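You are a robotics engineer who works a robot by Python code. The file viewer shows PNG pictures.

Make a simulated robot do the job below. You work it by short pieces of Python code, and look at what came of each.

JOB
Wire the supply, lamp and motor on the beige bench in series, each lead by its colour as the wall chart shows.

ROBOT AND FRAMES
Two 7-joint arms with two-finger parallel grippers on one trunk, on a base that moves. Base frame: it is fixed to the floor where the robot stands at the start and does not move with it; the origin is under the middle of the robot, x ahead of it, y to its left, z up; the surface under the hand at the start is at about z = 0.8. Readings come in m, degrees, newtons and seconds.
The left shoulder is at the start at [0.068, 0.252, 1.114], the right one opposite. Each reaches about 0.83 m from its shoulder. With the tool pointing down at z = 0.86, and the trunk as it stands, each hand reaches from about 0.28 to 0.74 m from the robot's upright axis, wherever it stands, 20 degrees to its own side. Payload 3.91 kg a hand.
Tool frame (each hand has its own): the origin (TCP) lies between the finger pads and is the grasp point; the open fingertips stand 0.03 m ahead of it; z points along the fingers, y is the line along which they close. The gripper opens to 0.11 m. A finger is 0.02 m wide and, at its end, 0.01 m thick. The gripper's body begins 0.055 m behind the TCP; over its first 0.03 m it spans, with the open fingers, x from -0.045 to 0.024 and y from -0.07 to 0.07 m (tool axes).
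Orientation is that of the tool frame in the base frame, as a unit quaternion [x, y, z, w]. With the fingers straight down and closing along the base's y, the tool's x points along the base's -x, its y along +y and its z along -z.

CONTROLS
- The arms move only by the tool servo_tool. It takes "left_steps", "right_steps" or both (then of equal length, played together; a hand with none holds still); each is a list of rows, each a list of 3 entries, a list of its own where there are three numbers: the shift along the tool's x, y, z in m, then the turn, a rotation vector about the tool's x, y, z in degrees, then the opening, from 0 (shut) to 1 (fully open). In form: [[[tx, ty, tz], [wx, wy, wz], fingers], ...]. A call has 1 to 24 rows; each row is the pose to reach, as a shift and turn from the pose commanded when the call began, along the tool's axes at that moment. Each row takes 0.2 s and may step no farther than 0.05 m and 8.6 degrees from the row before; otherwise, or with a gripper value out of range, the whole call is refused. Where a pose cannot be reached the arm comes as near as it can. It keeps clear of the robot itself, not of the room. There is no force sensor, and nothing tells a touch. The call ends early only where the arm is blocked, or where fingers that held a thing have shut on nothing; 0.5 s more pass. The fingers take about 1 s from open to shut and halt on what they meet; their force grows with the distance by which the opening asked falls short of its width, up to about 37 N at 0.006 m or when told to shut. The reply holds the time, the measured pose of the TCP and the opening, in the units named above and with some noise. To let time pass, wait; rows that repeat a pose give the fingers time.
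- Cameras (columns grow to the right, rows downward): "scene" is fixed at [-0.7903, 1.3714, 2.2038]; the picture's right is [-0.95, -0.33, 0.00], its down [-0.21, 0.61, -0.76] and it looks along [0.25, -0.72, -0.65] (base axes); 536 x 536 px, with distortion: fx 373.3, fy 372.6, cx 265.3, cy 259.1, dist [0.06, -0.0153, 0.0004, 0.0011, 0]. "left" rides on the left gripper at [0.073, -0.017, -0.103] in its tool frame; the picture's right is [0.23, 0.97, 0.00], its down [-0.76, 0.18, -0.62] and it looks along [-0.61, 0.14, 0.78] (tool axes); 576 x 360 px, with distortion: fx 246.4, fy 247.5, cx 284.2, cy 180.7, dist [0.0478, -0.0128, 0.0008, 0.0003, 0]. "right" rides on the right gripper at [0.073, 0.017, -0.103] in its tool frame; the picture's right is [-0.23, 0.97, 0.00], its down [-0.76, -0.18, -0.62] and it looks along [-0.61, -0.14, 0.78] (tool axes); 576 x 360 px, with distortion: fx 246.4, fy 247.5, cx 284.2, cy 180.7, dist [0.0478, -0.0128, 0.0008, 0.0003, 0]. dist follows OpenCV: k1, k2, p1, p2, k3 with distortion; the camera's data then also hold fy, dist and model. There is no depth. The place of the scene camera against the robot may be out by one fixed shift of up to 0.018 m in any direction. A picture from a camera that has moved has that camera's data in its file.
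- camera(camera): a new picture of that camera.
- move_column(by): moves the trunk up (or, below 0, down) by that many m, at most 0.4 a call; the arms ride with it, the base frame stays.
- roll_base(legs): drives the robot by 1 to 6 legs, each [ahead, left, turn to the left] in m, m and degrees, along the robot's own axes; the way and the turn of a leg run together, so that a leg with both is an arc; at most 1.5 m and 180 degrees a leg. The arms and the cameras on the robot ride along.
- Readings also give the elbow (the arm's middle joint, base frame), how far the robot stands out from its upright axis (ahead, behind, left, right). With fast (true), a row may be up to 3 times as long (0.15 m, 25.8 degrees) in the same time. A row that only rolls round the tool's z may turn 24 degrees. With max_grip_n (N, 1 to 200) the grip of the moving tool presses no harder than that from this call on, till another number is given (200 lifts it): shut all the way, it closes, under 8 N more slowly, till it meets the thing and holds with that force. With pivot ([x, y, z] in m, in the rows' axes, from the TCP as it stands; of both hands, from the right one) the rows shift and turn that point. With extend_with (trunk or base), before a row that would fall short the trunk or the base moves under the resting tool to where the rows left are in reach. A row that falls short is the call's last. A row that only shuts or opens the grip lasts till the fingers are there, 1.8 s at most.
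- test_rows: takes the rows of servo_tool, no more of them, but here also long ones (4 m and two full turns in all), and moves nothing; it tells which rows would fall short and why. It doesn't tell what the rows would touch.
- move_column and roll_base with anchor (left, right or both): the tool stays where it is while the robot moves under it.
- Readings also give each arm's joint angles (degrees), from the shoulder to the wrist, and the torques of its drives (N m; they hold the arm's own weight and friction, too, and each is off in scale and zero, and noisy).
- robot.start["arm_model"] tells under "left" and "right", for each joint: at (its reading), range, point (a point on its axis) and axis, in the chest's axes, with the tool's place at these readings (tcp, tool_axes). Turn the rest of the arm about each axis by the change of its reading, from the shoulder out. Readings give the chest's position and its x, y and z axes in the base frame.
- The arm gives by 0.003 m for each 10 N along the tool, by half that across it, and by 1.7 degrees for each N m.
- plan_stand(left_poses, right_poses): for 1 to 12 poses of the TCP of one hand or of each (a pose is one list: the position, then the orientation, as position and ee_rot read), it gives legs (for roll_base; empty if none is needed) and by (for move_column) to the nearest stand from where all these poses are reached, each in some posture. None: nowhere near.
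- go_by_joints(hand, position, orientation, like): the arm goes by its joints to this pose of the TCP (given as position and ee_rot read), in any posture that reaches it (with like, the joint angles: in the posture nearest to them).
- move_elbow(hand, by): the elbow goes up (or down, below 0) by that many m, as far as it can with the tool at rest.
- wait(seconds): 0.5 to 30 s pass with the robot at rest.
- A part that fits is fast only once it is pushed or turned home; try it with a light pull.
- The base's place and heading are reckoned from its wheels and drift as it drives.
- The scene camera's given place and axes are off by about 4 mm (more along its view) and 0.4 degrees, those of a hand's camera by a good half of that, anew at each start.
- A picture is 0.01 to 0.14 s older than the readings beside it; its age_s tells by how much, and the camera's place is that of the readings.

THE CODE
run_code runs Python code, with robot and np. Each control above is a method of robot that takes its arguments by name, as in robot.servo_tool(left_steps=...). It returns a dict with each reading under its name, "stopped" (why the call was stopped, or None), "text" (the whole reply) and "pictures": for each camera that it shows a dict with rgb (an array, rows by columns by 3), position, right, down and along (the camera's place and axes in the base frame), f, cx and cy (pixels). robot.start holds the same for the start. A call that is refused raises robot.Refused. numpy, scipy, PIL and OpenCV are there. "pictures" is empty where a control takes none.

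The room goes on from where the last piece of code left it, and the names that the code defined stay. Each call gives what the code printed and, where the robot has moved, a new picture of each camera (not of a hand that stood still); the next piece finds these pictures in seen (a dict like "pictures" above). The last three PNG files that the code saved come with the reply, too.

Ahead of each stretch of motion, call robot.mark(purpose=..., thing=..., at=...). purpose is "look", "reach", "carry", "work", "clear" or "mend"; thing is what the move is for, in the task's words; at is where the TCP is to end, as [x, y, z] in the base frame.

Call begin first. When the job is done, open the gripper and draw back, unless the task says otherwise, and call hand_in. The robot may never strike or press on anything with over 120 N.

Request:
begin()

```text
The code runs in /workdir/runs/start0.
t: 0.0
left_position: [0.3488, 0.4064, 1.1886]
left_ee_rot: [0.0, 1.0, 0.0, 0.0]
left_opening: 0.1102
left_joint angles: [32.7, 119.5, 24.5, 110.3, 128.5, -103.0, 30.5]
left_joint torques: [7.12, 11.24, 7.1, -4.49, -0.04, 0.08, 0.06]
left_elbow: [0.0847, 0.5365, 1.2885]
right_position: [0.365, 0.0254, 1.1471]
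right_ee_rot: [0.0, 1.0, 0.0, 0.001]
right_opening: 0.1102
right_joint angles: [130.9, 4.1, -62.7, 98.7, 107.9, -115.2, 101.6]
right_joint torques: [13.12, 0.64, 8.27, -3.12, 0.03, -0.13, 0.03]
right_elbow: [0.3909, -0.2503, 1.199]
trunk travel left (down, up): [-0.378, 0.136]
robot x, y, heading: [-0.0009, 0.0004, -0.0]
stands out: [0.456, 0.299, 0.615, 0.322]
chest position: [0.0504, -0.0007, 1.1232]
chest axes: [[0.8771, 0.0, -0.4804], [0.0, 1.0, 0.0], [0.4804, 0.0, 0.8771]]
at 0 s; pictures: scene, right, left
```

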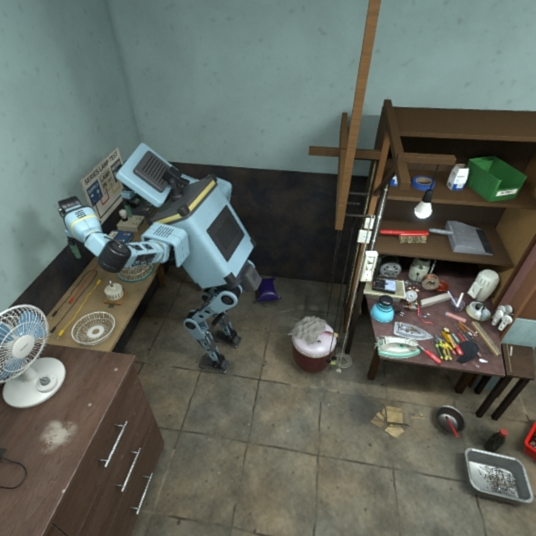

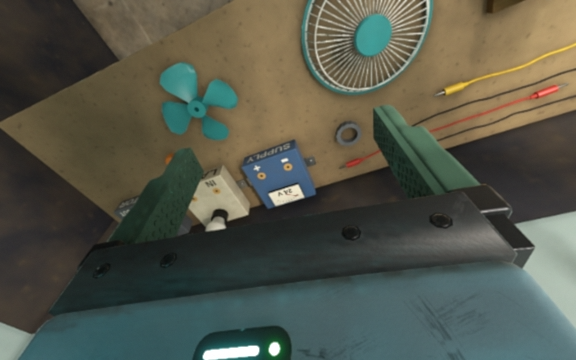

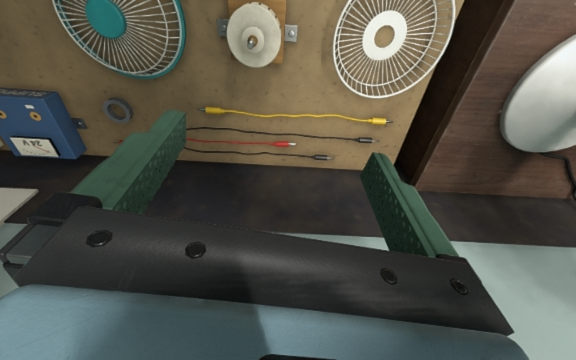

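```python
from PIL import Image
import cv2
print(robot.start.keys())
P=robot.start['pictures']
for k,v in P.items():
    print(k,{a:(b if a!='rgb' else b.shape) for a,b in v.items()})
def crop(img,box,s,name):
    im=Image.fromarray(img).crop(box); im=im.resize((int(im.width*s),int(im.height*s)),Image.BICUBIC); im.save(name)
crop(P['scene']['rgb'],(30,130,190,360),5,'a.png')
crop(P['right']['rgb'],(0,0,576,260),2.5,'b.png')
crop(P['left']['rgb'],(0,0,576,260),2.5,'c.png')
print(robot.start['arm_model'])
```

```text
dict_keys(['stopped', 'text', 't', 'left_position', 'left_ee_rot', 'left_opening', 'left_joint angles', 'left_joint torques', 'left_elbow', 'right_position', 'right_ee_rot', 'right_opening', 'right_joint angles', 'right_joint torques', 'right_elbow', 'trunk travel left (down, up)', 'robot x, y, heading', 'stands out', 'chest position', 'chest axes', 'pictures', 'arm_model'])
scene {'position': array([-0.7903,  1.3714,  2.2038]), 'right': array([-0.9452, -0.3264,  0.    ]), 'down': array([-0.212 ,  0.6139, -0.7603]), 'along': array([ 0.2482, -0.7187, -0.6495]), 'f': 373.3, 'cx': 265.3, 'cy': 259.1, 'fy': 372.6, 'dist': array([ 0.06  , -0.0153,  0.0004,  0.0011,  0.    ]), 'model': 'radial', 'age_s': 0.024, 'rgb': (536, 536, 3)}
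right {'position': array([0.2911, 0.0427, 1.2479]), 'right': array([0.2269, 0.9739, 0.    ]), 'down': array([ 0.7613, -0.1773,  0.6237]), 'along': array([ 0.6074, -0.1415, -0.7817]), 'f': 246.4, 'cx': 284.2, 'cy': 180.7, 'fy': 247.5, 'dist': array([ 0.0478, -0.0128,  0.0008,  0.0003,  0.    ]), 'model': 'radial', 'age_s': 0.049, 'rgb': (360, 576, 3)}
left {'position': array([0.2771, 0.389 , 1.2913]), 'right': array([-2.289e-01,  9.735e-01,  8.000e-04]), 'down': array([0.7607, 0.1784, 0.624 ]), 'along': array([ 0.6074,  0.1434, -0.7813]), 'f': 246.4, 'cx': 284.2, 'cy': 180.7, 'fy': 247.5, 'dist': array([ 0.0478, -0.0128,  0.0008,  0.0003,  0.    ]), 'model': 'radial', 'age_s': 0.047, 'rgb': (360, 576, 3)}
{'left': {'at': [32.67, 119.49, 24.47, 110.33, 128.54, -103.01, 30.49], 'range': [[-66.0, 170.0], [-23.0, 147.0], [-147.0, 147.0], [2.0, 144.0], [-164.0, 164.0], [-115.0, 115.0], [-172.0, 172.0]], 'point': [[0.02, 0.182, 0.0], [0.02, 0.252, 0.0], [-0.0065, 0.3389, 0.0414], [-0.0513, 0.5356, 0.1618], [0.009, 0.5094, 0.2408], [0.1402, 0.4063, 0.3664], [0.1667, 0.4063, 0.3182]], 'axis': [[0.0, -1.0, 0.0], [0.8418, 0.0, 0.5398], [0.2657, -0.8704, -0.4144], [0.7763, 0.4481, -0.4433], [-0.6283, 0.4936, -0.6013], [-0.4442, -0.8622, -0.2437], [-0.4808, -0.0001, 0.8768]], 'slides': [False, False, False, False, False, False, False], 'tcp': [0.2316, 0.4063, 0.1998], 'tool_axes': [[-0.8768, -0.0008, -0.4808], [-0.0008, 1.0, -0.0003], [0.4808, 0.0001, -0.8768]]}, 'right': {'at': [130.93, 4.15, -62.65, 98.7, 107.92, -115.16, 101.56], 'range': [[-66.0, 170.0], [-23.0, 147.0], [-147.0, 147.0], [2.0, 144.0], [-164.0, 164.0], [-115.0, 115.0], [-172.0, 172.0]], 'point': [[0.02, -0.182, 0.0], [0.02, -0.252, 0.0], [0.0952, -0.2592, 0.0652], [0.2632, -0.2495, 0.2292], [0.2487, -0.1605, 0.2784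], [0.1727, 0.0248, 0.3381], [0.1992, 0.0248, 0.2899]], 'axis': [[0.0, -1.0, 0.0], [0.6552, 0.0, -0.7555], [0.7535, -0.0724, 0.6535], [-0.6071, -0.4581, 0.6493], [-0.3634, 0.8867, 0.2858], [0.8591, 0.2004, 0.4709], [0.4806, 0.0001, -0.8769]], 'slides': [False, False, False, False, False, False, False], 'tcp': [0.2641, 0.0248, 0.1715], 'tool_axes': [[-0.8769, 0.0001, -0.4806], [0.0, 1.0, 0.0001], [0.4806, 0.0001, -0.8769]]}}
at 0 s; pictures: a.png, b.png, c.png
```

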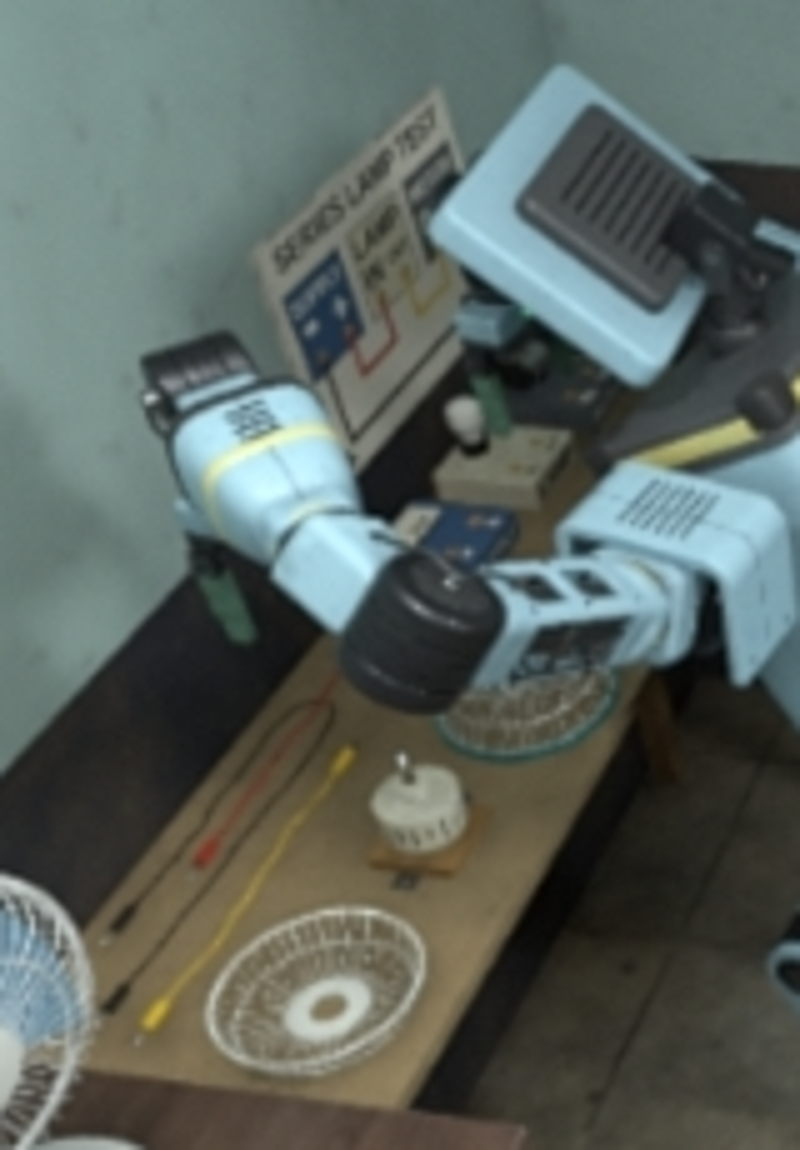

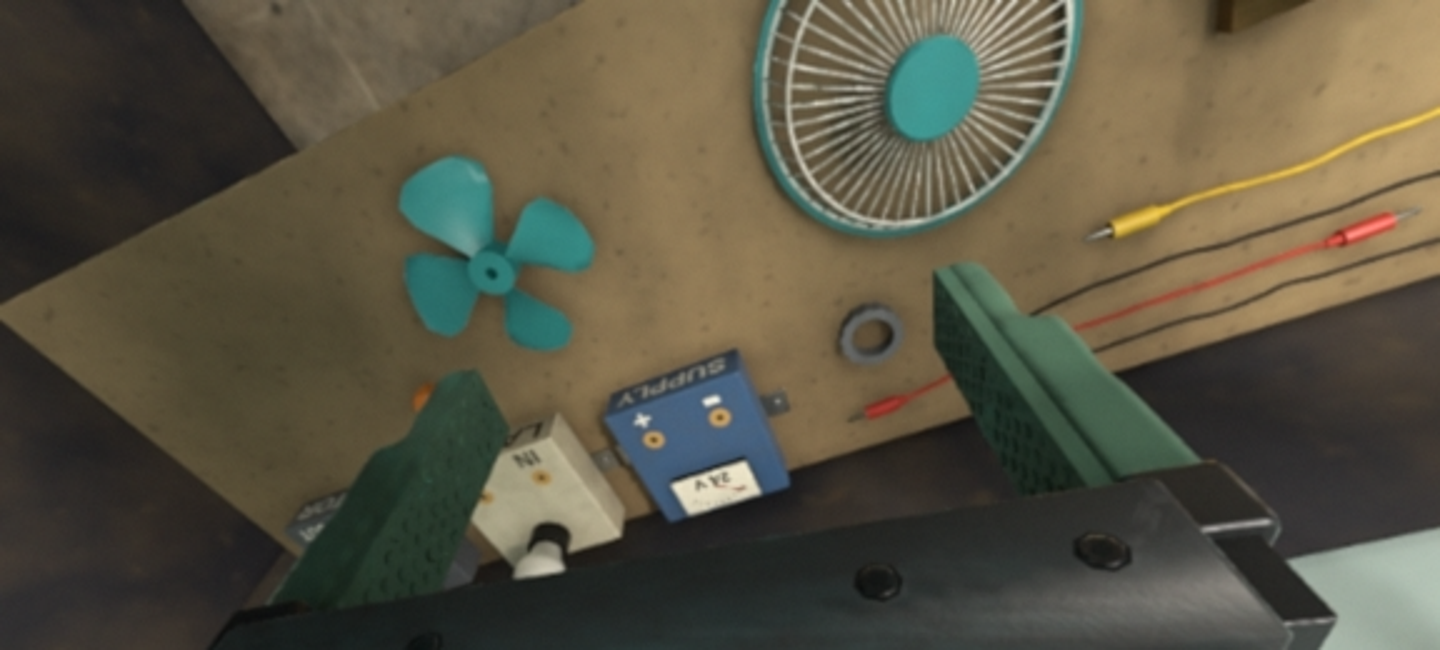

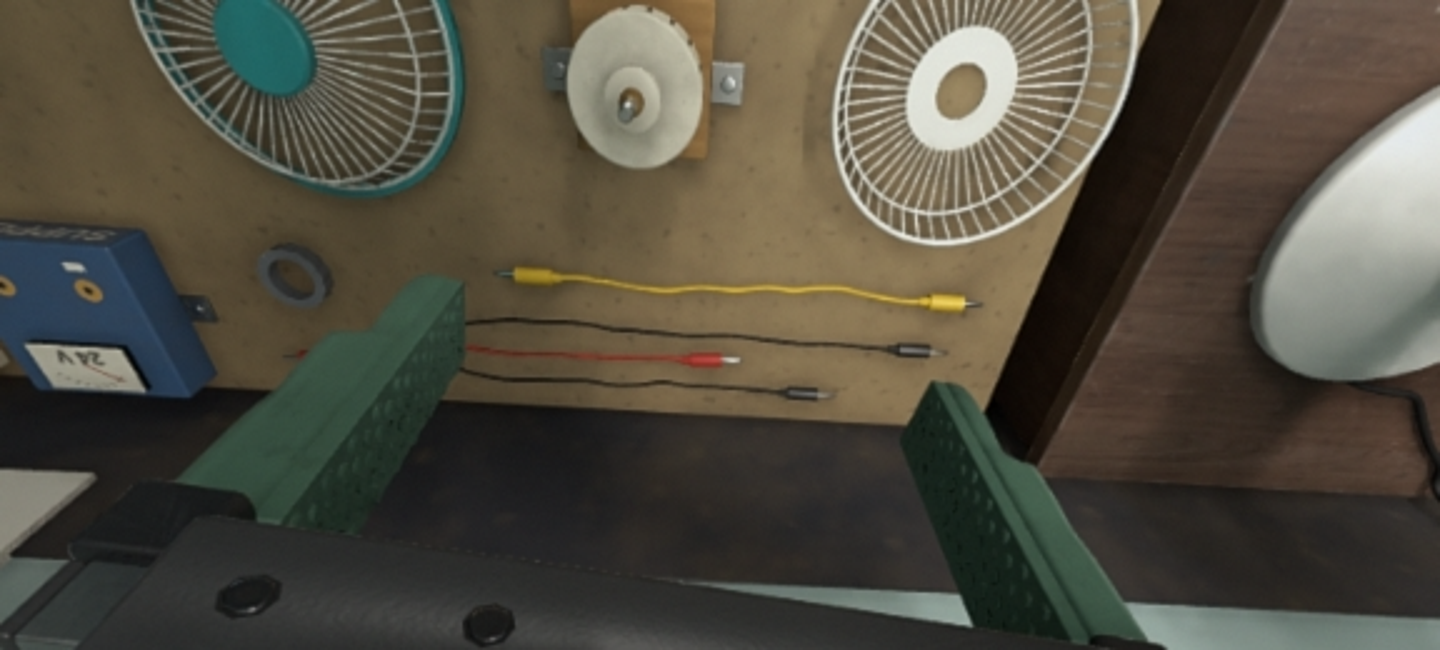

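```python
from scipy.spatial.transform import Rotation as R, Slerp
def Kmat(c): return np.array([[c['f'],0,c['cx']],[0,c.get('fy',c['f']),c['cy']],[0,0,1.]])
def Rc(c): return np.array([c['right'],c['down'],c['along']],float)
def ray(c,uv):
    p=cv2.undistortPoints(np.array([[uv]],float),Kmat(c),np.array(c['dist'],float))[0,0]
    d=Rc(c).T@np.array([p[0],p[1],1.]); return np.array(c['position'],float),d/np.linalg.norm(d)
def onz(c,uv,z):
    o,d=ray(c,uv); return o+d*(z-o[2])/d[2]
def onx(c,uv,x):
    o,d=ray(c,uv); return o+d*(x-o[0])/d[0]
def proj(c,p):
    p=np.atleast_2d(np.array(p,float))
    q=(Rc(c)@(p-np.array(c['position'])).T).T
    uv,_=cv2.projectPoints(q,np.zeros(3),np.zeros(3),Kmat(c),np.array(c['dist'],float)); return uv[:,0,:].squeeze()
def tri(obs):
    A=np.zeros((3,3));b=np.zeros(3)
    rs=[ray(c,uv) for c,uv in obs]
    for o,d in rs:
        M=np.eye(3)-np.outer(d,d);A+=M;b+=M@o
    p=np.linalg.solve(A,b)
    return p,[float(np.linalg.norm(np.cross(p-o,d))) for o,d in rs]
np.set_printoptions(precision=4,suppress=True)
def avgpic(name,n=6):
    L=[robot.camera(camera=name)['pictures'][name] for i in range(n)]
    c=dict(L[-1]); c['rgb']=np.mean([l['rgb'].astype(float) for l in L],0).round().astype(np.uint8)
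    for k in ['position','right','down','along']: c[k]=np.mean([l[k] for l in L],0)
    return c
S0=avgpic('scene');L0=avgpic('left');R0=avgpic('right')
print(tri([(R0,(719/2.5,417/2.5)),(L0,(88/2.5,290/2.5))]))
print(tri([(R0,(1089/2.5,238/2.5)),(L0,(497/2.5,274/2.5))]))
print(tri([(R0,(1418/2.5,211/2.5)),(L0,(739/2.5,360/2.5))]))
print(tri([(R0,(870/2.5,335/2.5)),(L0,(294/2.5,276/2.5))]))
crop(S0['rgb'],(70,135,170,255),8,'a.png')
print(robot.camera(camera='scene')['text'])
```

```text
(array([ 0.5774, -0.0163,  0.8425]), [0.003632841626035793, 0.003632841626035823])
(array([0.51  , 0.2673, 0.8078]), [0.003220931585144324, 0.003220931585144477])
(array([0.5433, 0.4788, 0.8057]), [0.0025401203056377177, 0.0025401203056376466])
(array([0.5489, 0.1124, 0.8104]), [0.002940748796817159, 0.002940748796817065])
taken
at 0 s; pictures: a.png
```

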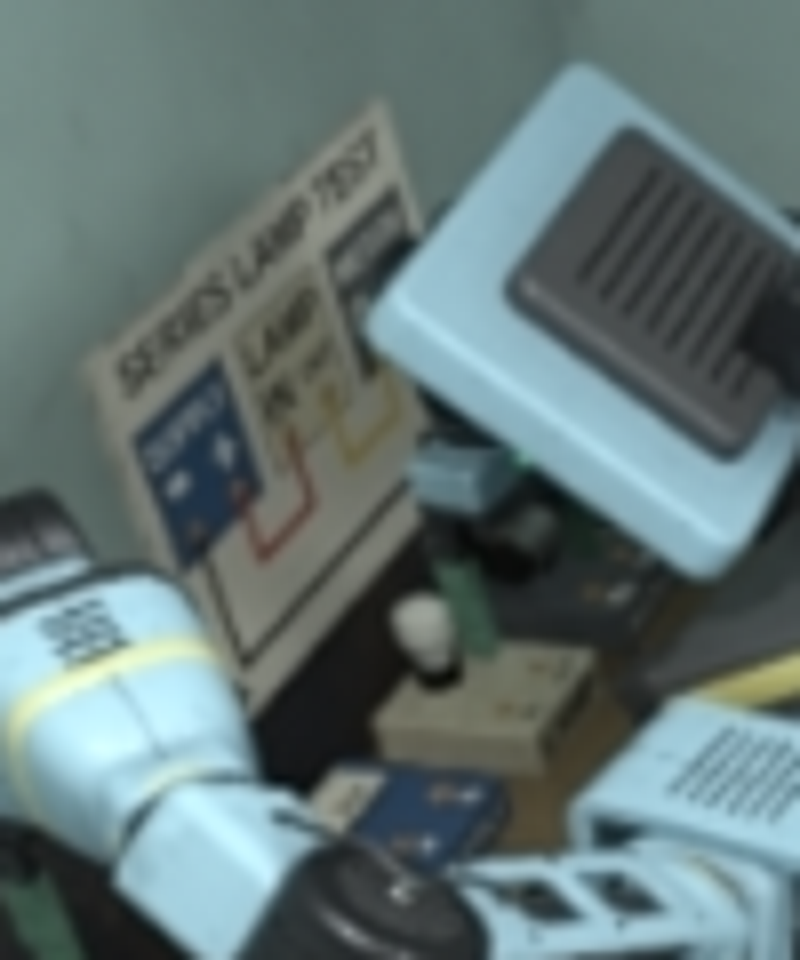

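```python
def ortho(c,z,xr=(0.2,0.8),yr=(-0.6,0.8),res=0.001):
    xs=np.arange(xr[1],xr[0],-res); ys=np.arange(yr[1],yr[0],-res)
    X,Y=np.meshgrid(xs,ys,indexing='ij')
    Pn=np.stack([X,Y,np.full_like(X,z)],-1)
    return warp(c,Pn)
def warp(c,Pn):
    q=(Pn-np.array(c['position']))@Rc(c).T
    zz=np.maximum(q[...,2],1e-6)
    x=q[...,0]/zz;y=q[...,1]/zz;r2=x*x+y*y
    k1,k2,p1,p2,k3=c['dist']
    f=1+k1*r2+k2*r2*r2
    u=(x*f+2*p1*x*y+p2*(r2+2*x*x))*c['f']+c['cx'];v=(y*f+p1*(r2+2*y*y)+2*p2*x*y)*c['fy']+c['cy']
    bad=(q[...,2]<=0)|(r2>2.5);u[bad]=-10;v[bad]=-10
    return cv2.remap(c['rgb'],u.astype(np.float32),v.astype(np.float32),cv2.INTER_CUBIC)
def grid(im,xr,yr,res,step=0.1):
    im=im.copy()
    for x in np.arange(np.ceil(xr[0]/step-1e-6)*step,xr[1],step):
        r=int(round((xr[1]-x)/res)); im[min(r,im.shape[0]-1),::4]=(255,255,255); cv2.putText(im,'%.2f'%x,(2,r-2),0,0.4,(255,255,0))
    for y in np.arange(np.ceil(yr[0]/step-1e-6)*step,yr[1],step):
        cc=int(round((yr[1]-y)/res)); im[::4,min(cc,im.shape[1]-1)]=(255,255,255); cv2.putText(im,'%.2f'%y,(cc+2,12),0,0.4,(255,255,0))
    return im
def osave(c,z,xr,yr,res,name,step=0.1):
    Image.fromarray(grid(ortho(c,z,xr,yr,res),xr,yr,res,step)).save(name)
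osave(R0,0.805,(0.1,0.9),(-0.6,0.8),0.001,'a.png')
osave(L0,0.805,(0.1,0.9),(-0.6,0.8),0.001,'b.png')
osave(S0,0.805,(0.1,0.9),(-0.6,0.8),0.001,'c.png')
```

```text
at 0 s; pictures: a.png, b.png, c.png
```

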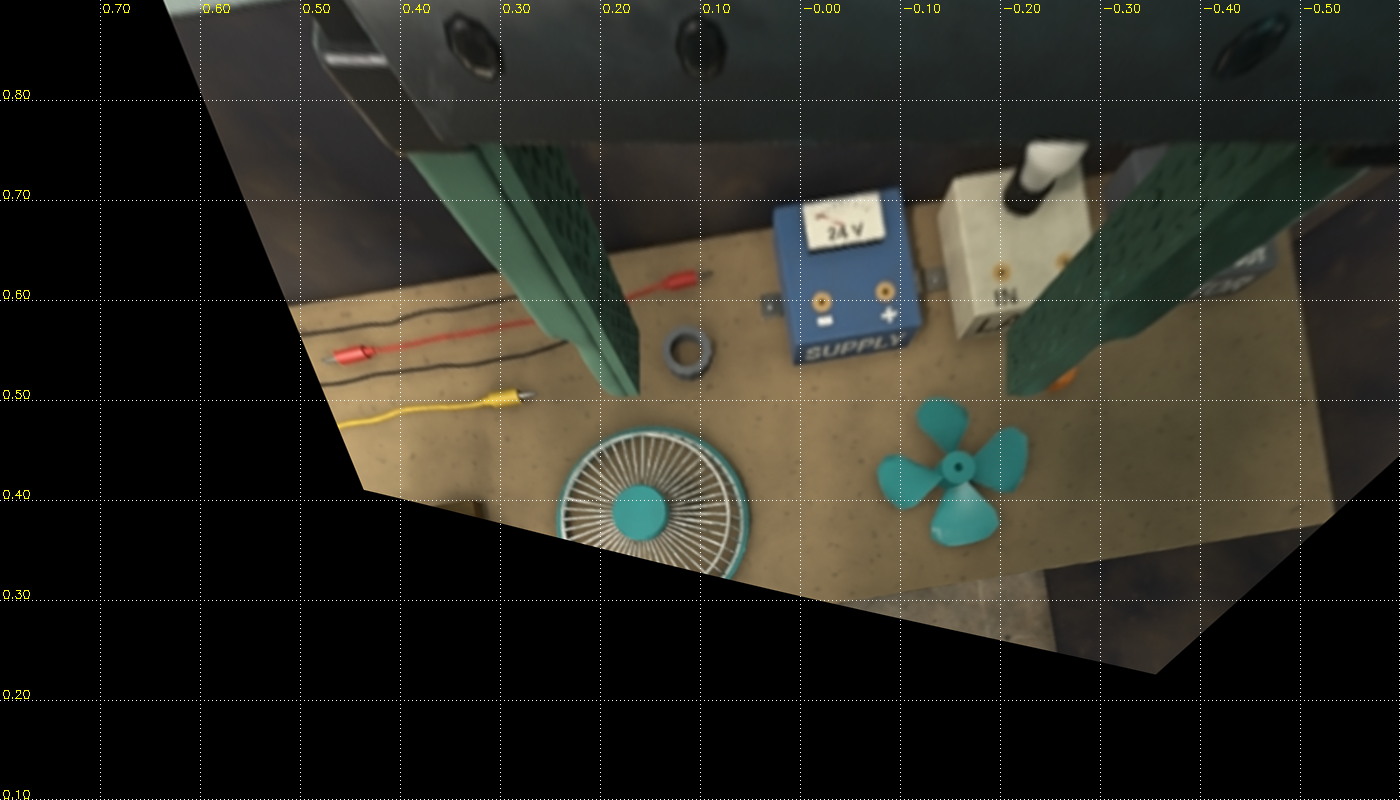

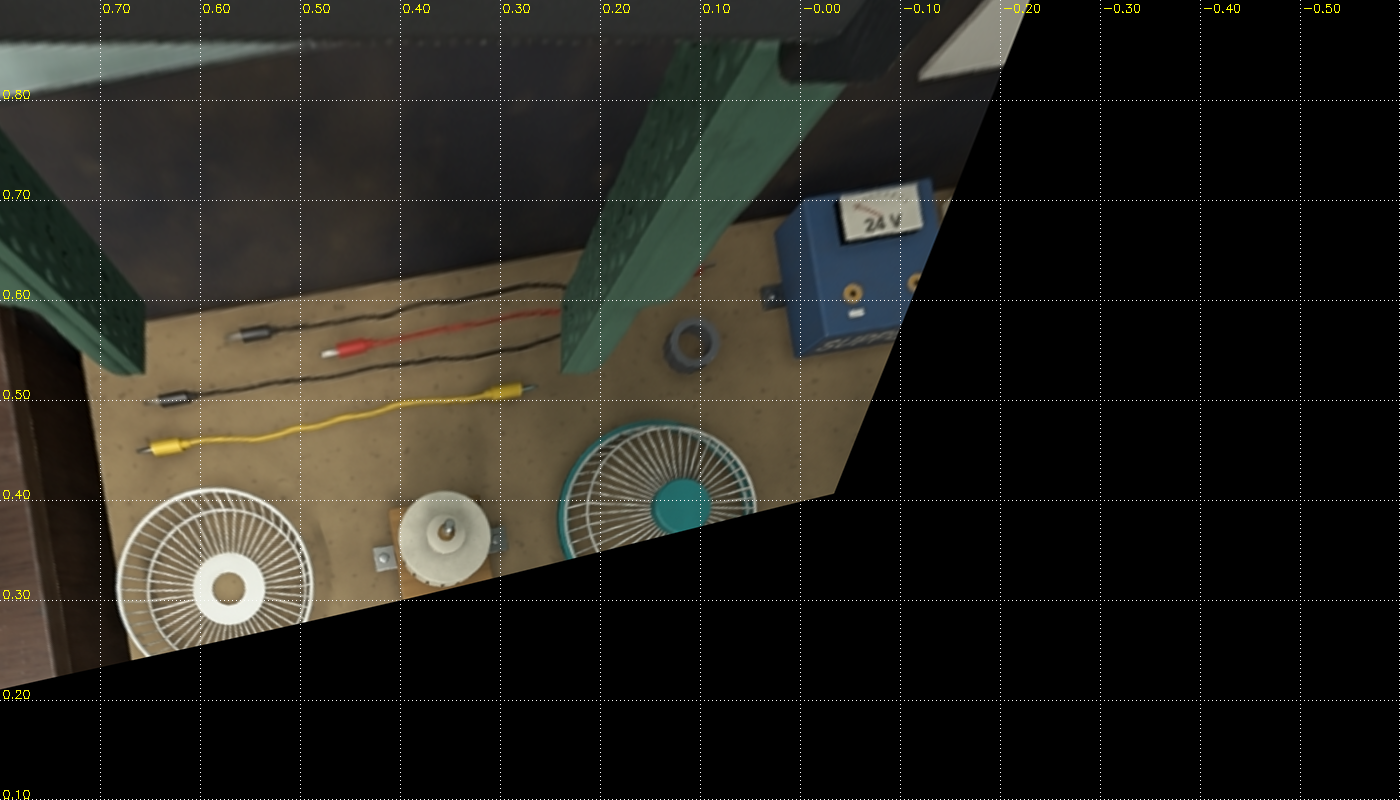

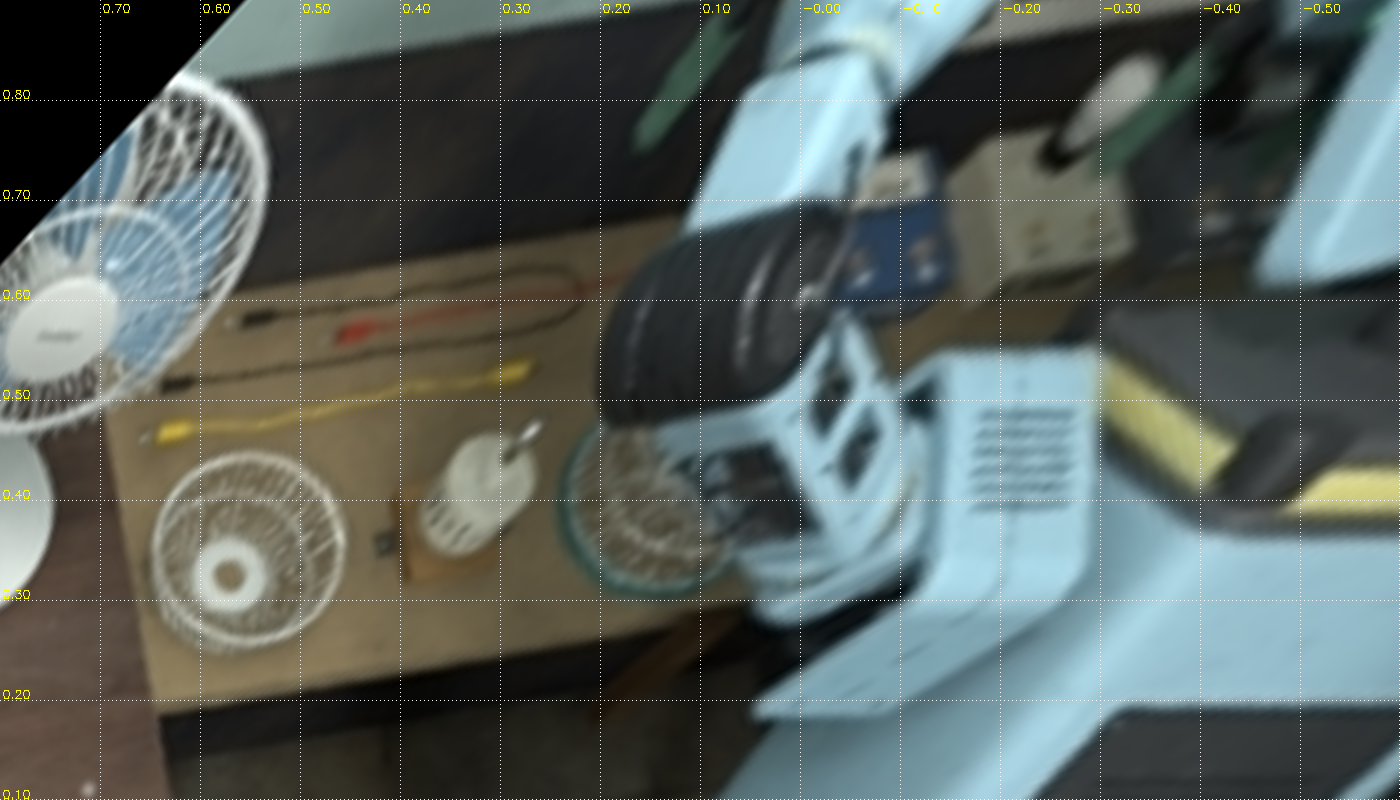

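```python
def zoom(c,uv,r,s,name=None,marks=[]):
    u0,v0=int(round(uv[0]))-r,int(round(uv[1]))-r
    M=np.array([[s,0,-u0*s],[0,s,-v0*s]],float)
    im=cv2.warpAffine(c['rgb'],M,(2*r*s,2*r*s),flags=cv2.INTER_CUBIC)
    st=10 if r<=60 else 20
    for u in range((u0//st+1)*st,u0+2*r,st):
        cv2.line(im,((u-u0)*s,0),((u-u0)*s,6),(255,255,0));cv2.putText(im,str(u),((u-u0)*s-10,18),0,0.35,(255,255,0))
    for v in range((v0//st+1)*st,v0+2*r,st):
        cv2.line(im,(0,(v-v0)*s),(6,(v-v0)*s),(255,255,0));cv2.putText(im,str(v),(8,(v-v0)*s+4),0,0.35,(255,255,0))
    for m in marks:
        cv2.drawMarker(im,(int(round((m[0]-u0)*s)),int(round((m[1]-v0)*s))),(255,0,255),cv2.MARKER_CROSS,9,1)
    if name: Image.fromarray(im).save(name)
    return im
print('chart corner',tri([(L0,(95/2.5,476/2.5)),(S0,(70+252/8-.5,135+722/8-.5))]))
# rear edge of bench
e=[onz(L0,(u/2.5,v/2.5),0.8) for u,v in [(215,389),(445,402),(900,426)]]+[onz(R0,(u/2.5,v/2.5),0.8) for u,v in [(790,466),(965,417),(1120,368),(1438,275)]]
e=np.array(e);print(e)
k=np.polyfit(e[:3,1],e[:3,0],1);print(k,np.degrees(np.arctan(k[0])))
k=np.polyfit(e[3:,1],e[3:,0],1);print(k,np.degrees(np.arctan(k[0])))
al=np.radians(8.4);U=np.array([np.cos(al),np.sin(al),0]);V=np.array([-np.sin(al),np.cos(al),0]);Z=np.array([0,0,1.])
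print(e@U)
def onu(c,uv,u):
    o,d=ray(c,uv); return o+d*(u-o@U)/(d@U)
sd=proj(S0,[[0.85,0.375,0.805]])
for u in [0.66,0.68,0.70,0.72]:
    print(u,onu(L0,(700/2.5,582/2.5),u)[2],onu(L0,(1400/2.5,614/2.5),u)[2],onu(R0,(1430/2.5,530/2.5),u)[2],onu(S0,sd,u)[2])
zoom(S0,proj(S0,[0.6,0.22,0.805]),20,20,'a.png')
zoom(L0,(213,110),25,16,'b.png')
zoom(R0,(275,172),30,14,'c.png');
```

```text
chart corner (array([0.0572, 0.5873, 1.4831]), [0.0035583270617546353, 0.0035583270617546244])
[[0.6913 0.017  0.8   ]
 [0.6579 0.2194 0.8   ]
 [0.585  0.6533 0.8   ]
 [0.6729 0.031  0.8   ]
 [0.652  0.1895 0.8   ]
 [0.6298 0.3107 0.8   ]
 [0.5988 0.5178 0.8   ]]
[-0.1672  0.6943] -9.489856011228115
[-0.1543  0.6788] -8.770802816833582
[0.6863 0.6829 0.6742 0.6702 0.6726 0.6685 0.668 ]
0.66 1.0193198107715633 1.008896207846952 1.008428354632267 1.0281713443622937
0.68 1.0027883890556957 0.9917312216930483 0.9953347836034083 1.0092322524658421
0.7 0.986256967339828 0.9745662355391445 0.9822412125745499 0.9902931605693908
0.72 0.9697255456239603 0.9574012493852406 0.9691476415456914 0.9713540686729394
at 0 s; pictures: a.png, b.png, c.png
```

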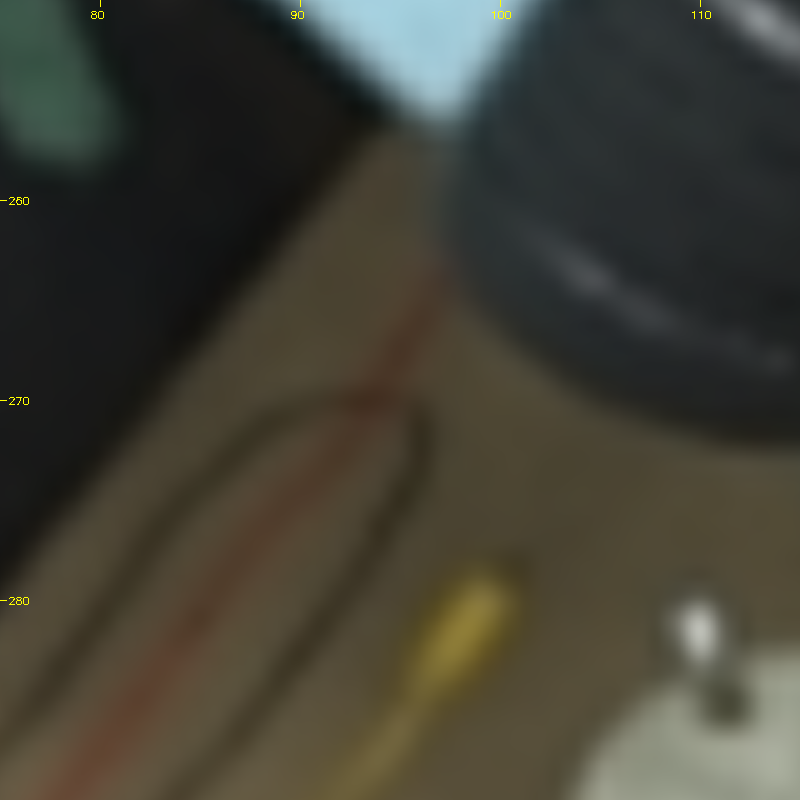

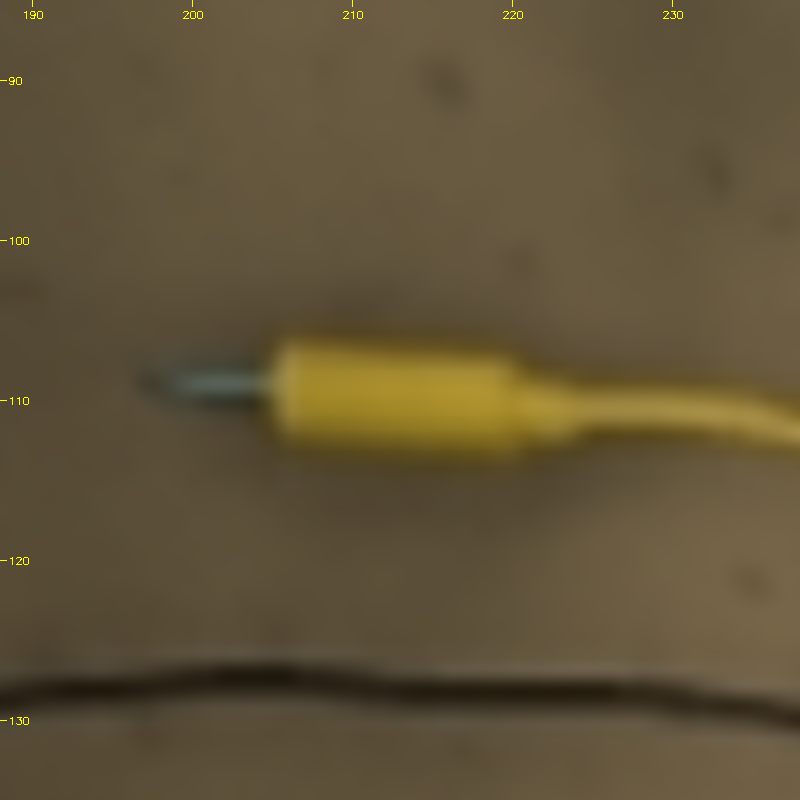

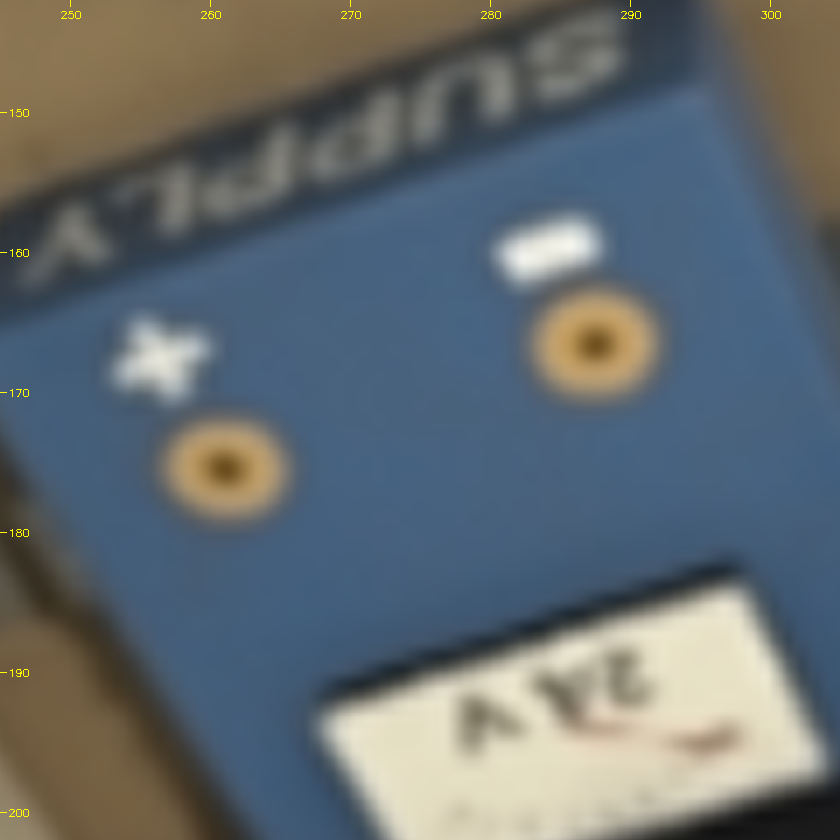

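```python
from scipy.optimize import least_squares
AM=robot.start['arm_model']
al=np.radians(9.0);U=np.array([np.cos(al),np.sin(al),0]);V=np.array([-np.sin(al),np.cos(al),0]);Z=np.array([0,0,1.])
B=np.array([U,V,Z]).T
def W(u,v,z): return B@np.array([u,v,z],float)
def Bn(p): return np.array(p)@B
st=robot.start
def chest(s): return np.array(s['chest position']),np.array(s['chest axes']).T
def fk(h,q,ch):
    m=AM[h];Rr=np.eye(3);t=np.zeros(3);pts=[]
    for i in range(7):
        p=np.array(m['point'][i]);a=np.array(m['axis'][i]);a=a/np.linalg.norm(a)
        pts.append(Rr@p+t)
        Ri=R.from_rotvec(a*np.radians(q[i]-m['at'][i])).as_matrix()
        t=t+Rr@(p-Ri@p);Rr=Rr@Ri
    cp,cR=ch
    return cR@(Rr@np.array(m['tcp'])+t)+cp,cR@Rr@np.array(m['tool_axes']).T,np.array(pts)@cR.T+cp
print(fk('left',st['left_joint angles'],chest(st)))
def ik(h,p,Rm,q0,ch,w=0.002):
    rg=np.array(AM[h]['range']);q0=np.clip(q0,rg[:,0]+.5,rg[:,1]-.5)
    def f(q):
        pp,RR,_=fk(h,q,ch)
        return np.r_[pp-p,0.2*R.from_matrix(RR@Rm.T).as_rotvec(),w*np.radians(q-q0)]
    r=least_squares(f,q0,bounds=(rg[:,0],rg[:,1]),max_nfev=60,x_scale=50)
    return r.x,np.linalg.norm(r.fun[:6])
R_down=np.diag([-1.,1,-1])
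def ori(yaw,pitch,roll=0):
    # yaw rel. to bench normal; pitch>0: fingers point ahead (camera underneath); roll about the heading
    return (R.from_euler('z',yaw+np.degrees(al),degrees=True)*R.from_euler('x',roll,degrees=True)*R.from_euler('y',-pitch,degrees=True)).as_matrix()@R_down
print(ori(0,45),ori(90,-45))
def pose(s,h): return np.array(s[h+'_position'],float),R.from_quat(s[h+'_ee_rot']).as_matrix()
cmd={h:pose(st,h) for h in ['left','right']}
def rows_for(h,poses,base=None):
    p0,R0_=base or cmd[h]
    return [[(R0_.T@(p-p0)).tolist(),np.degrees(R.from_matrix(R0_.T@Rm).as_rotvec()).tolist(),float(g)] for p,Rm,g in poses]
for n,p in dict(YR=(0.506,0.293),YL=(0.453,0.633),RR=(0.622,0.118),RL=(0.55,0.447),B1=(0.5,0.628),B2=(0.567,0.545),Sm=(0.577,-0.016),ring=(0.549,0.112),guard=(0.38,0.147),blade=(0.43,-0.155),orange=(0.52,-0.26),mot=(0.35,0.357),wguard=(0.31,0.57)).items(): print(n,Bn([*p,0]))
for uv in [(287.5,166.5),(261,175.5),(216.5,191),(194,199)]: print(Bn(onz(R0,uv,0.8425)))
def tst(h,p,Rm,q0=None):
    q,e=ik(h,p,Rm,np.array(q0 if q0 is not None else [40,40,0,90,0,0,0.]),chest(st))
    print(h,Bn(p),q.round(0),round(e,4),'elbow',Bn(fk(h,q,chest(st))[2][3]).round(2));return q
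tst('left',W(.545,.22,.83),ori(90,-45),st['left_joint angles'])
tst('left',W(.545,.54,.83),ori(-90,-45),st['left_joint angles'])
for v in [-0.1,-0.17,-0.28,-0.34]:
    for yaw in [0,-30]: tst('left',W(.55,v,.88),ori(yaw,45),st['left_joint angles'])
for v in [-0.17,-0.28,-0.45,-0.52]:
    for yaw in [0,20]: tst('right',W(.55,v,.88),ori(yaw,45),st['right_joint angles'])
```

```text
(array([0.3497, 0.4057, 1.1876]), array([[-1.    , -0.0013,  0.0022],
       [-0.0013,  1.    ,  0.0005],
       [-0.0022,  0.0006, -1.    ]]), array([[0.0679, 0.1813, 1.1136],
       [0.0679, 0.2513, 1.1136],
       [0.0646, 0.3382, 1.1626],
       [0.083 , 0.5349, 1.2898],
       [0.1738, 0.5087, 1.3303],
       [0.3492, 0.4056, 1.3776],
       [0.3494, 0.4056, 1.3226]]))
[[-0.6984 -0.1564  0.6984]
 [-0.1106  0.9877  0.1106]
 [-0.7071  0.     -0.7071]] [[ 0.1106 -0.9877  0.1106]
 [-0.6984 -0.1564 -0.6984]
 [ 0.7071  0.     -0.7071]]
YR [0.5456 0.2102 0.    ]
YL [0.5464 0.5543 0.    ]
RR [0.6328 0.0192 0.    ]
RL [0.6132 0.3555 0.    ]
B1 [0.5921 0.5421 0.    ]
B2 [0.6453 0.4496 0.    ]
Sm [ 0.5674 -0.1061  0.    ]
ring [0.5598 0.0247 0.    ]
guard [0.3983 0.0857 0.    ]
blade [ 0.4005 -0.2204  0.    ]
orange [ 0.4729 -0.3381  0.    ]
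mot [0.4015 0.2979 0.    ]
wguard [0.3954 0.5145 0.    ]
[ 0.5626 -0.1053  0.8425]
[ 0.5631 -0.1644  0.8425]
[ 0.5649 -0.2719  0.8425]
[ 0.5663 -0.3303  0.8425]
left [0.545 0.22  0.83 ] [-41. 122.  33.  95. 164. -39.  79.] 0.0 elbow [0.34 0.48 1.16]
left [0.545 0.54  0.83 ] [-31. 133.   7.  91.  77. -63. -38.] 0.0 elbow [0.35 0.44 1.2 ]
left [ 0.55 -0.1   0.88] [-66. 147.  79. 117.  34. -67. 100.] 0.1061 elbow [0.42 0.35 1.08]
left [ 0.55 -0.1   0.88] [-66. 147.  78. 114.  35. -52.  78.] 0.0611 elbow [0.42 0.35 1.08]
left [ 0.55 -0.17  0.88] [-66. 147.  80. 116.  34. -58. 100.] 0.1597 elbow [0.42 0.35 1.08]
left [ 0.55 -0.17  0.88] [-66. 147.  78. 113.  34. -44.  78.] 0.1183 elbow [0.42 0.35 1.08]
left [ 0.55 -0.28  0.88] [-66. 147.  80. 115.  33. -47.  99.] 0.2483 elbow [0.42 0.35 1.08]
left [ 0.55 -0.28  0.88] [-66. 147.  79. 113.  34. -35.  78.] 0.2126 elbow [0.42 0.35 1.08]
left [ 0.55 -0.34  0.88] [-66. 147.  81. 115.  33. -42.  99.] 0.2987 elbow [0.42 0.35 1.08]
left [ 0.55 -0.34  0.88] [-66. 147.  79. 113.  33. -31.  78.] 0.2658 elbow [0.42 0.35 1.08]
right [ 0.55 -0.17  0.88] [110.  31. -97. 111.  33. -72.  83.] 0.0001 elbow [ 0.3  -0.45  1.06]
right [ 0.55 -0.17  0.88] [105.  38. -91. 111.  39. -56.  58.] 0.0001 elbow [ 0.27 -0.48  1.05]
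right [ 0.55 -0.28  0.88] [105.  48. -91. 114.  35. -63.  70.] 0.0001 elbow [ 0.23 -0.52  1.05]
right [ 0.55 -0.28  0.88] [102.  53. -86. 111.  49. -47.  42.] 0.0001 elbow [ 0.2  -0.54  1.05]
right [ 0.55 -0.45  0.88] [101.  66. -85. 104.  51. -44.  44.] 0.0001 elbow [ 0.14 -0.57  1.07]
right [ 0.55 -0.45  0.88] [ 95.  67. -76.  96.  79. -38.   1.] 0.0001 elbow [ 0.13 -0.57  1.06]
right [ 0.55 -0.52  0.88] [101.  69. -84.  95.  63. -38.  28.] 0.0001 elbow [ 0.12 -0.58  1.07]
right [ 0.55 -0.52  0.88] [ 87.  67. -65.  86.  92. -42. -19.] 0.0001 elbow [ 0.12 -0.57  1.05]
at 0 s; pictures: none, as the robot has not moved
```

```python
print('right wall',Bn(onz(R0,(297/2.5,150/2.5),0)),Bn(onz(R0,(186/2.5,1),0)),Bn(onz(S0,(300,280),0)),Bn(onz(S0,(330,283),0)))
print('bucket',Bn(onz(S0,(310,362),0)),Bn(onz(S0,(292,335),0.25)),'purple',Bn(onz(S0,(266,300),0)))
print('feet',Bn(onz(S0,(200,362),0)),Bn(onz(S0,(229,372),0)),Bn(onz(S0,(215,335),0)),Bn(onz(S0,(240,343),0)))
print('chart',[Bn(onu(S0,(70+u/8-.5,135+v/8-.5),0.70)) for u,v in [(252,722),(85,355),(380,98),(370,375),(372,310)]],Bn(onu(L0,(38,190.4),0.70)))
print('cab',[Bn(onz(S0,uv,0.9)) for uv in [(135,355),(50,345),(35,383)]],Bn(onz(S0,(25,305),1.25)))
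print(tri([(S0,(70+423/8,135+630/8)),(R0,(216,229))]))
print('motor socks',[Bn(onz(S0,(70+u/8-.5,135+v/8-.5),0.8425)) for u,v in [(402,840),(440,793),(503,710),(538,668),(592,590),(622,550)]])
print('shaft',Bn(tri([(S0,(30+402/5-.5,130+757/5-.5)),(L0,(625/2.5,115/2.5))])[0]))
crop(S0['rgb'],(100,130,360,400),3.5,'a.png')
def chest_at(x,y,hd,s=st):
    cp,cR=chest(s);Rz=R.from_euler('z',hd,degrees=True).as_matrix()
    return Rz@cp+[x,y,0],Rz@cR
def tst(h,p,Rm,q0,ch):
    q,e=ik(h,p,Rm,np.array(q0,float),ch)
    print(h,Bn(p),q.round(0),round(e,4),'elbow',Bn(fk(h,q,ch)[2][3]).round(2));return q
for hd,y in [(-30,-0.03),(-20,-0.1)]:
    ch=chest_at(0,y,hd);print(hd,y)
    q=[80,50,-70,90,30,-40,0]
    tst('left',W(.545,.22,.83),ori(90,-45),[80,70,-70,90,-60,-60,100],ch)
    tst('left',W(.63,.03,.83),ori(90,-45),[80,70,-70,90,-60,-60,100],ch)
    tst('left',W(.59,.53,.83),ori(-90,-45),q,ch)
    tst('left',W(.6,.2,.83),ori(-90,-45),q,ch)
    for v in [-0.1,-0.17,-0.33,-0.44,-0.5]:
        for yaw in [-25]: tst('left',W(.55,v,.88),ori(yaw,45),q,ch)
    for v in [-0.27,-0.44,-0.5]:
        for yaw in [0]: tst('right',W(.55,v,.88),ori(yaw,45),st['right_joint angles'],ch)
```

```text
right wall [ 0.2781 -0.815   0.    ] [ 0.0492 -0.8117  0.    ] [-0.4548 -0.8433  0.    ] [-0.7073 -0.8513  0.    ]
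bucket [-0.6059 -0.0468  0.    ] [-0.4699 -0.0561  0.25  ] purple [-0.2099 -0.5632  0.    ]
feet [0.1348 0.0843 0.    ] [-0.0797  0.1256  0.    ] [ 0.0974 -0.1542  0.    ] [-0.0989 -0.1163  0.    ]
chart [array([ 0.7   , -0.1392,  0.9205]), array([ 0.7   , -0.1063,  1.236 ]), array([ 0.7   , -0.515 ,  1.2354]), array([ 0.7   , -0.401 ,  1.0635]), array([ 0.7   , -0.4275,  1.1046])] [ 0.7    -0.1224  0.9076]
cab [array([0.121 , 0.6657, 0.9   ]), array([0.4891, 0.6761, 0.9   ]), array([0.4373, 0.8442, 0.9   ])] [0.3868 0.7555 1.25  ]
(array([ 0.6899, -0.2066,  0.8825]), [0.010979966727064935, 0.010979966727064867])
motor socks [array([ 0.5942, -0.1171,  0.8425]), array([ 0.5934, -0.1766,  0.8425]), array([ 0.5948, -0.2874,  0.8425]), array([ 0.5932, -0.347 ,  0.8425]), array([ 0.5987, -0.4624,  0.8425]), array([ 0.5997, -0.5252,  0.8425])]
shaft [0.4062 0.3043 0.9331]
-30 -0.03
left [0.545 0.22  0.83 ] [  38.  116.  -74.  105. -164.  -44.   38.] 0.0 elbow [0.39 0.37 1.23]
left [0.63 0.03 0.83] [ -15.  128.  -17.  102. -134.  -35.   37.] 0.0001 elbow [0.5  0.23 1.23]
left [0.59 0.53 0.83] [ 63. 110. -87.  90.  63. -63. -48.] 0.0 elbow [0.37 0.4  1.18]
left [0.6  0.2  0.83] [  82.   80.  -76.  108.   61. -114.  -22.] 0.0 elbow [0.47 0.33 1.07]
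left [ 0.55 -0.1   0.88] [ 65.  60. -51. 136.  22. -90.  75.] 0.0 elbow [0.48 0.26 0.97]
left [ 0.55 -0.17  0.88] [ 67.  43. -49. 127.  16. -97.  68.] 0.0 elbow [0.47 0.18 0.92]
left [ 0.55 -0.33  0.88] [ 78.  17. -54.  98.   9. -95.  64.] 0.0 elbow [0.46 0.02 0.92]
left [ 0.55 -0.44  0.88] [ 89.   1. -59.  69.   9. -85.  66.] 0.0 elbow [ 0.43 -0.08  0.96]
left [ 0.55 -0.5   0.88] [ 97. -11. -64.  44.  13. -74.  67.] 0.0001 elbow [ 0.39 -0.14  1.01]
right [ 0.55 -0.27  0.88] [112.  -1. -99.  78.  47. -50.  58.] 0.0 elbow [ 0.17 -0.45  1.07]
right [ 0.55 -0.44  0.88] [109.  12. -91.  69.  63. -41.  28.] 0.0001 elbow [ 0.12 -0.51  1.05]
right [ 0.55 -0.5   0.88] [107.  14. -86.  60.  71. -41.  12.] 0.0001 elbow [ 0.11 -0.51  1.05]
-20 -0.1
left [0.545 0.22  0.83 ] [   9.  114.  -44.   92. -164.  -53.   40.] 0.0001 elbow [0.37 0.33 1.22]
left [0.63 0.03 0.83] [ 130.   69. -147.   83. -164.  -41.   52.] 0.0597 elbow [0.43 0.29 1.12]
left [0.59 0.53 0.83] [ 70.  97. -78.  75.  57. -69. -64.] 0.0 elbow [0.33 0.38 1.12]
left [0.6  0.2  0.83] [  88.   72.  -78.   99.   53. -113.  -34.] 0.0 elbow [0.42 0.3  1.05]
left [ 0.55 -0.1   0.88] [ 67.  59. -53. 133.  25. -81.  67.] 0.0 elbow [0.42 0.26 0.98]
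left [ 0.55 -0.17  0.88] [ 69.  43. -52. 126.  20. -90.  63.] 0.0 elbow [0.43 0.18 0.93]
left [ 0.55 -0.33  0.88] [ 78.  16. -56. 100.  11. -92.  60.] 0.0 elbow [0.42 0.02 0.91]
left [ 0.55 -0.44  0.88] [ 87.  -1. -61.  74.  10. -84.  61.] 0.0 elbow [ 0.4  -0.08  0.95]
left [ 0.55 -0.5   0.88] [ 94. -12. -63.  52.  12. -75.  63.] 0.0001 elbow [ 0.38 -0.14  0.99]
right [ 0.55 -0.27  0.88] [ 113.    2. -100.   86.   42.  -58.   72.] 0.0 elbow [ 0.22 -0.5   1.07]
right [ 0.55 -0.44  0.88] [109.  22. -93.  85.  49. -48.  50.] 0.0 elbow [ 0.15 -0.59  1.06]
right [ 0.55 -0.5   0.88] [108.  27. -91.  81.  55. -44.  39.] 0.0 elbow [ 0.13 -0.61  1.06]
at 0 s; pictures: a.png
```

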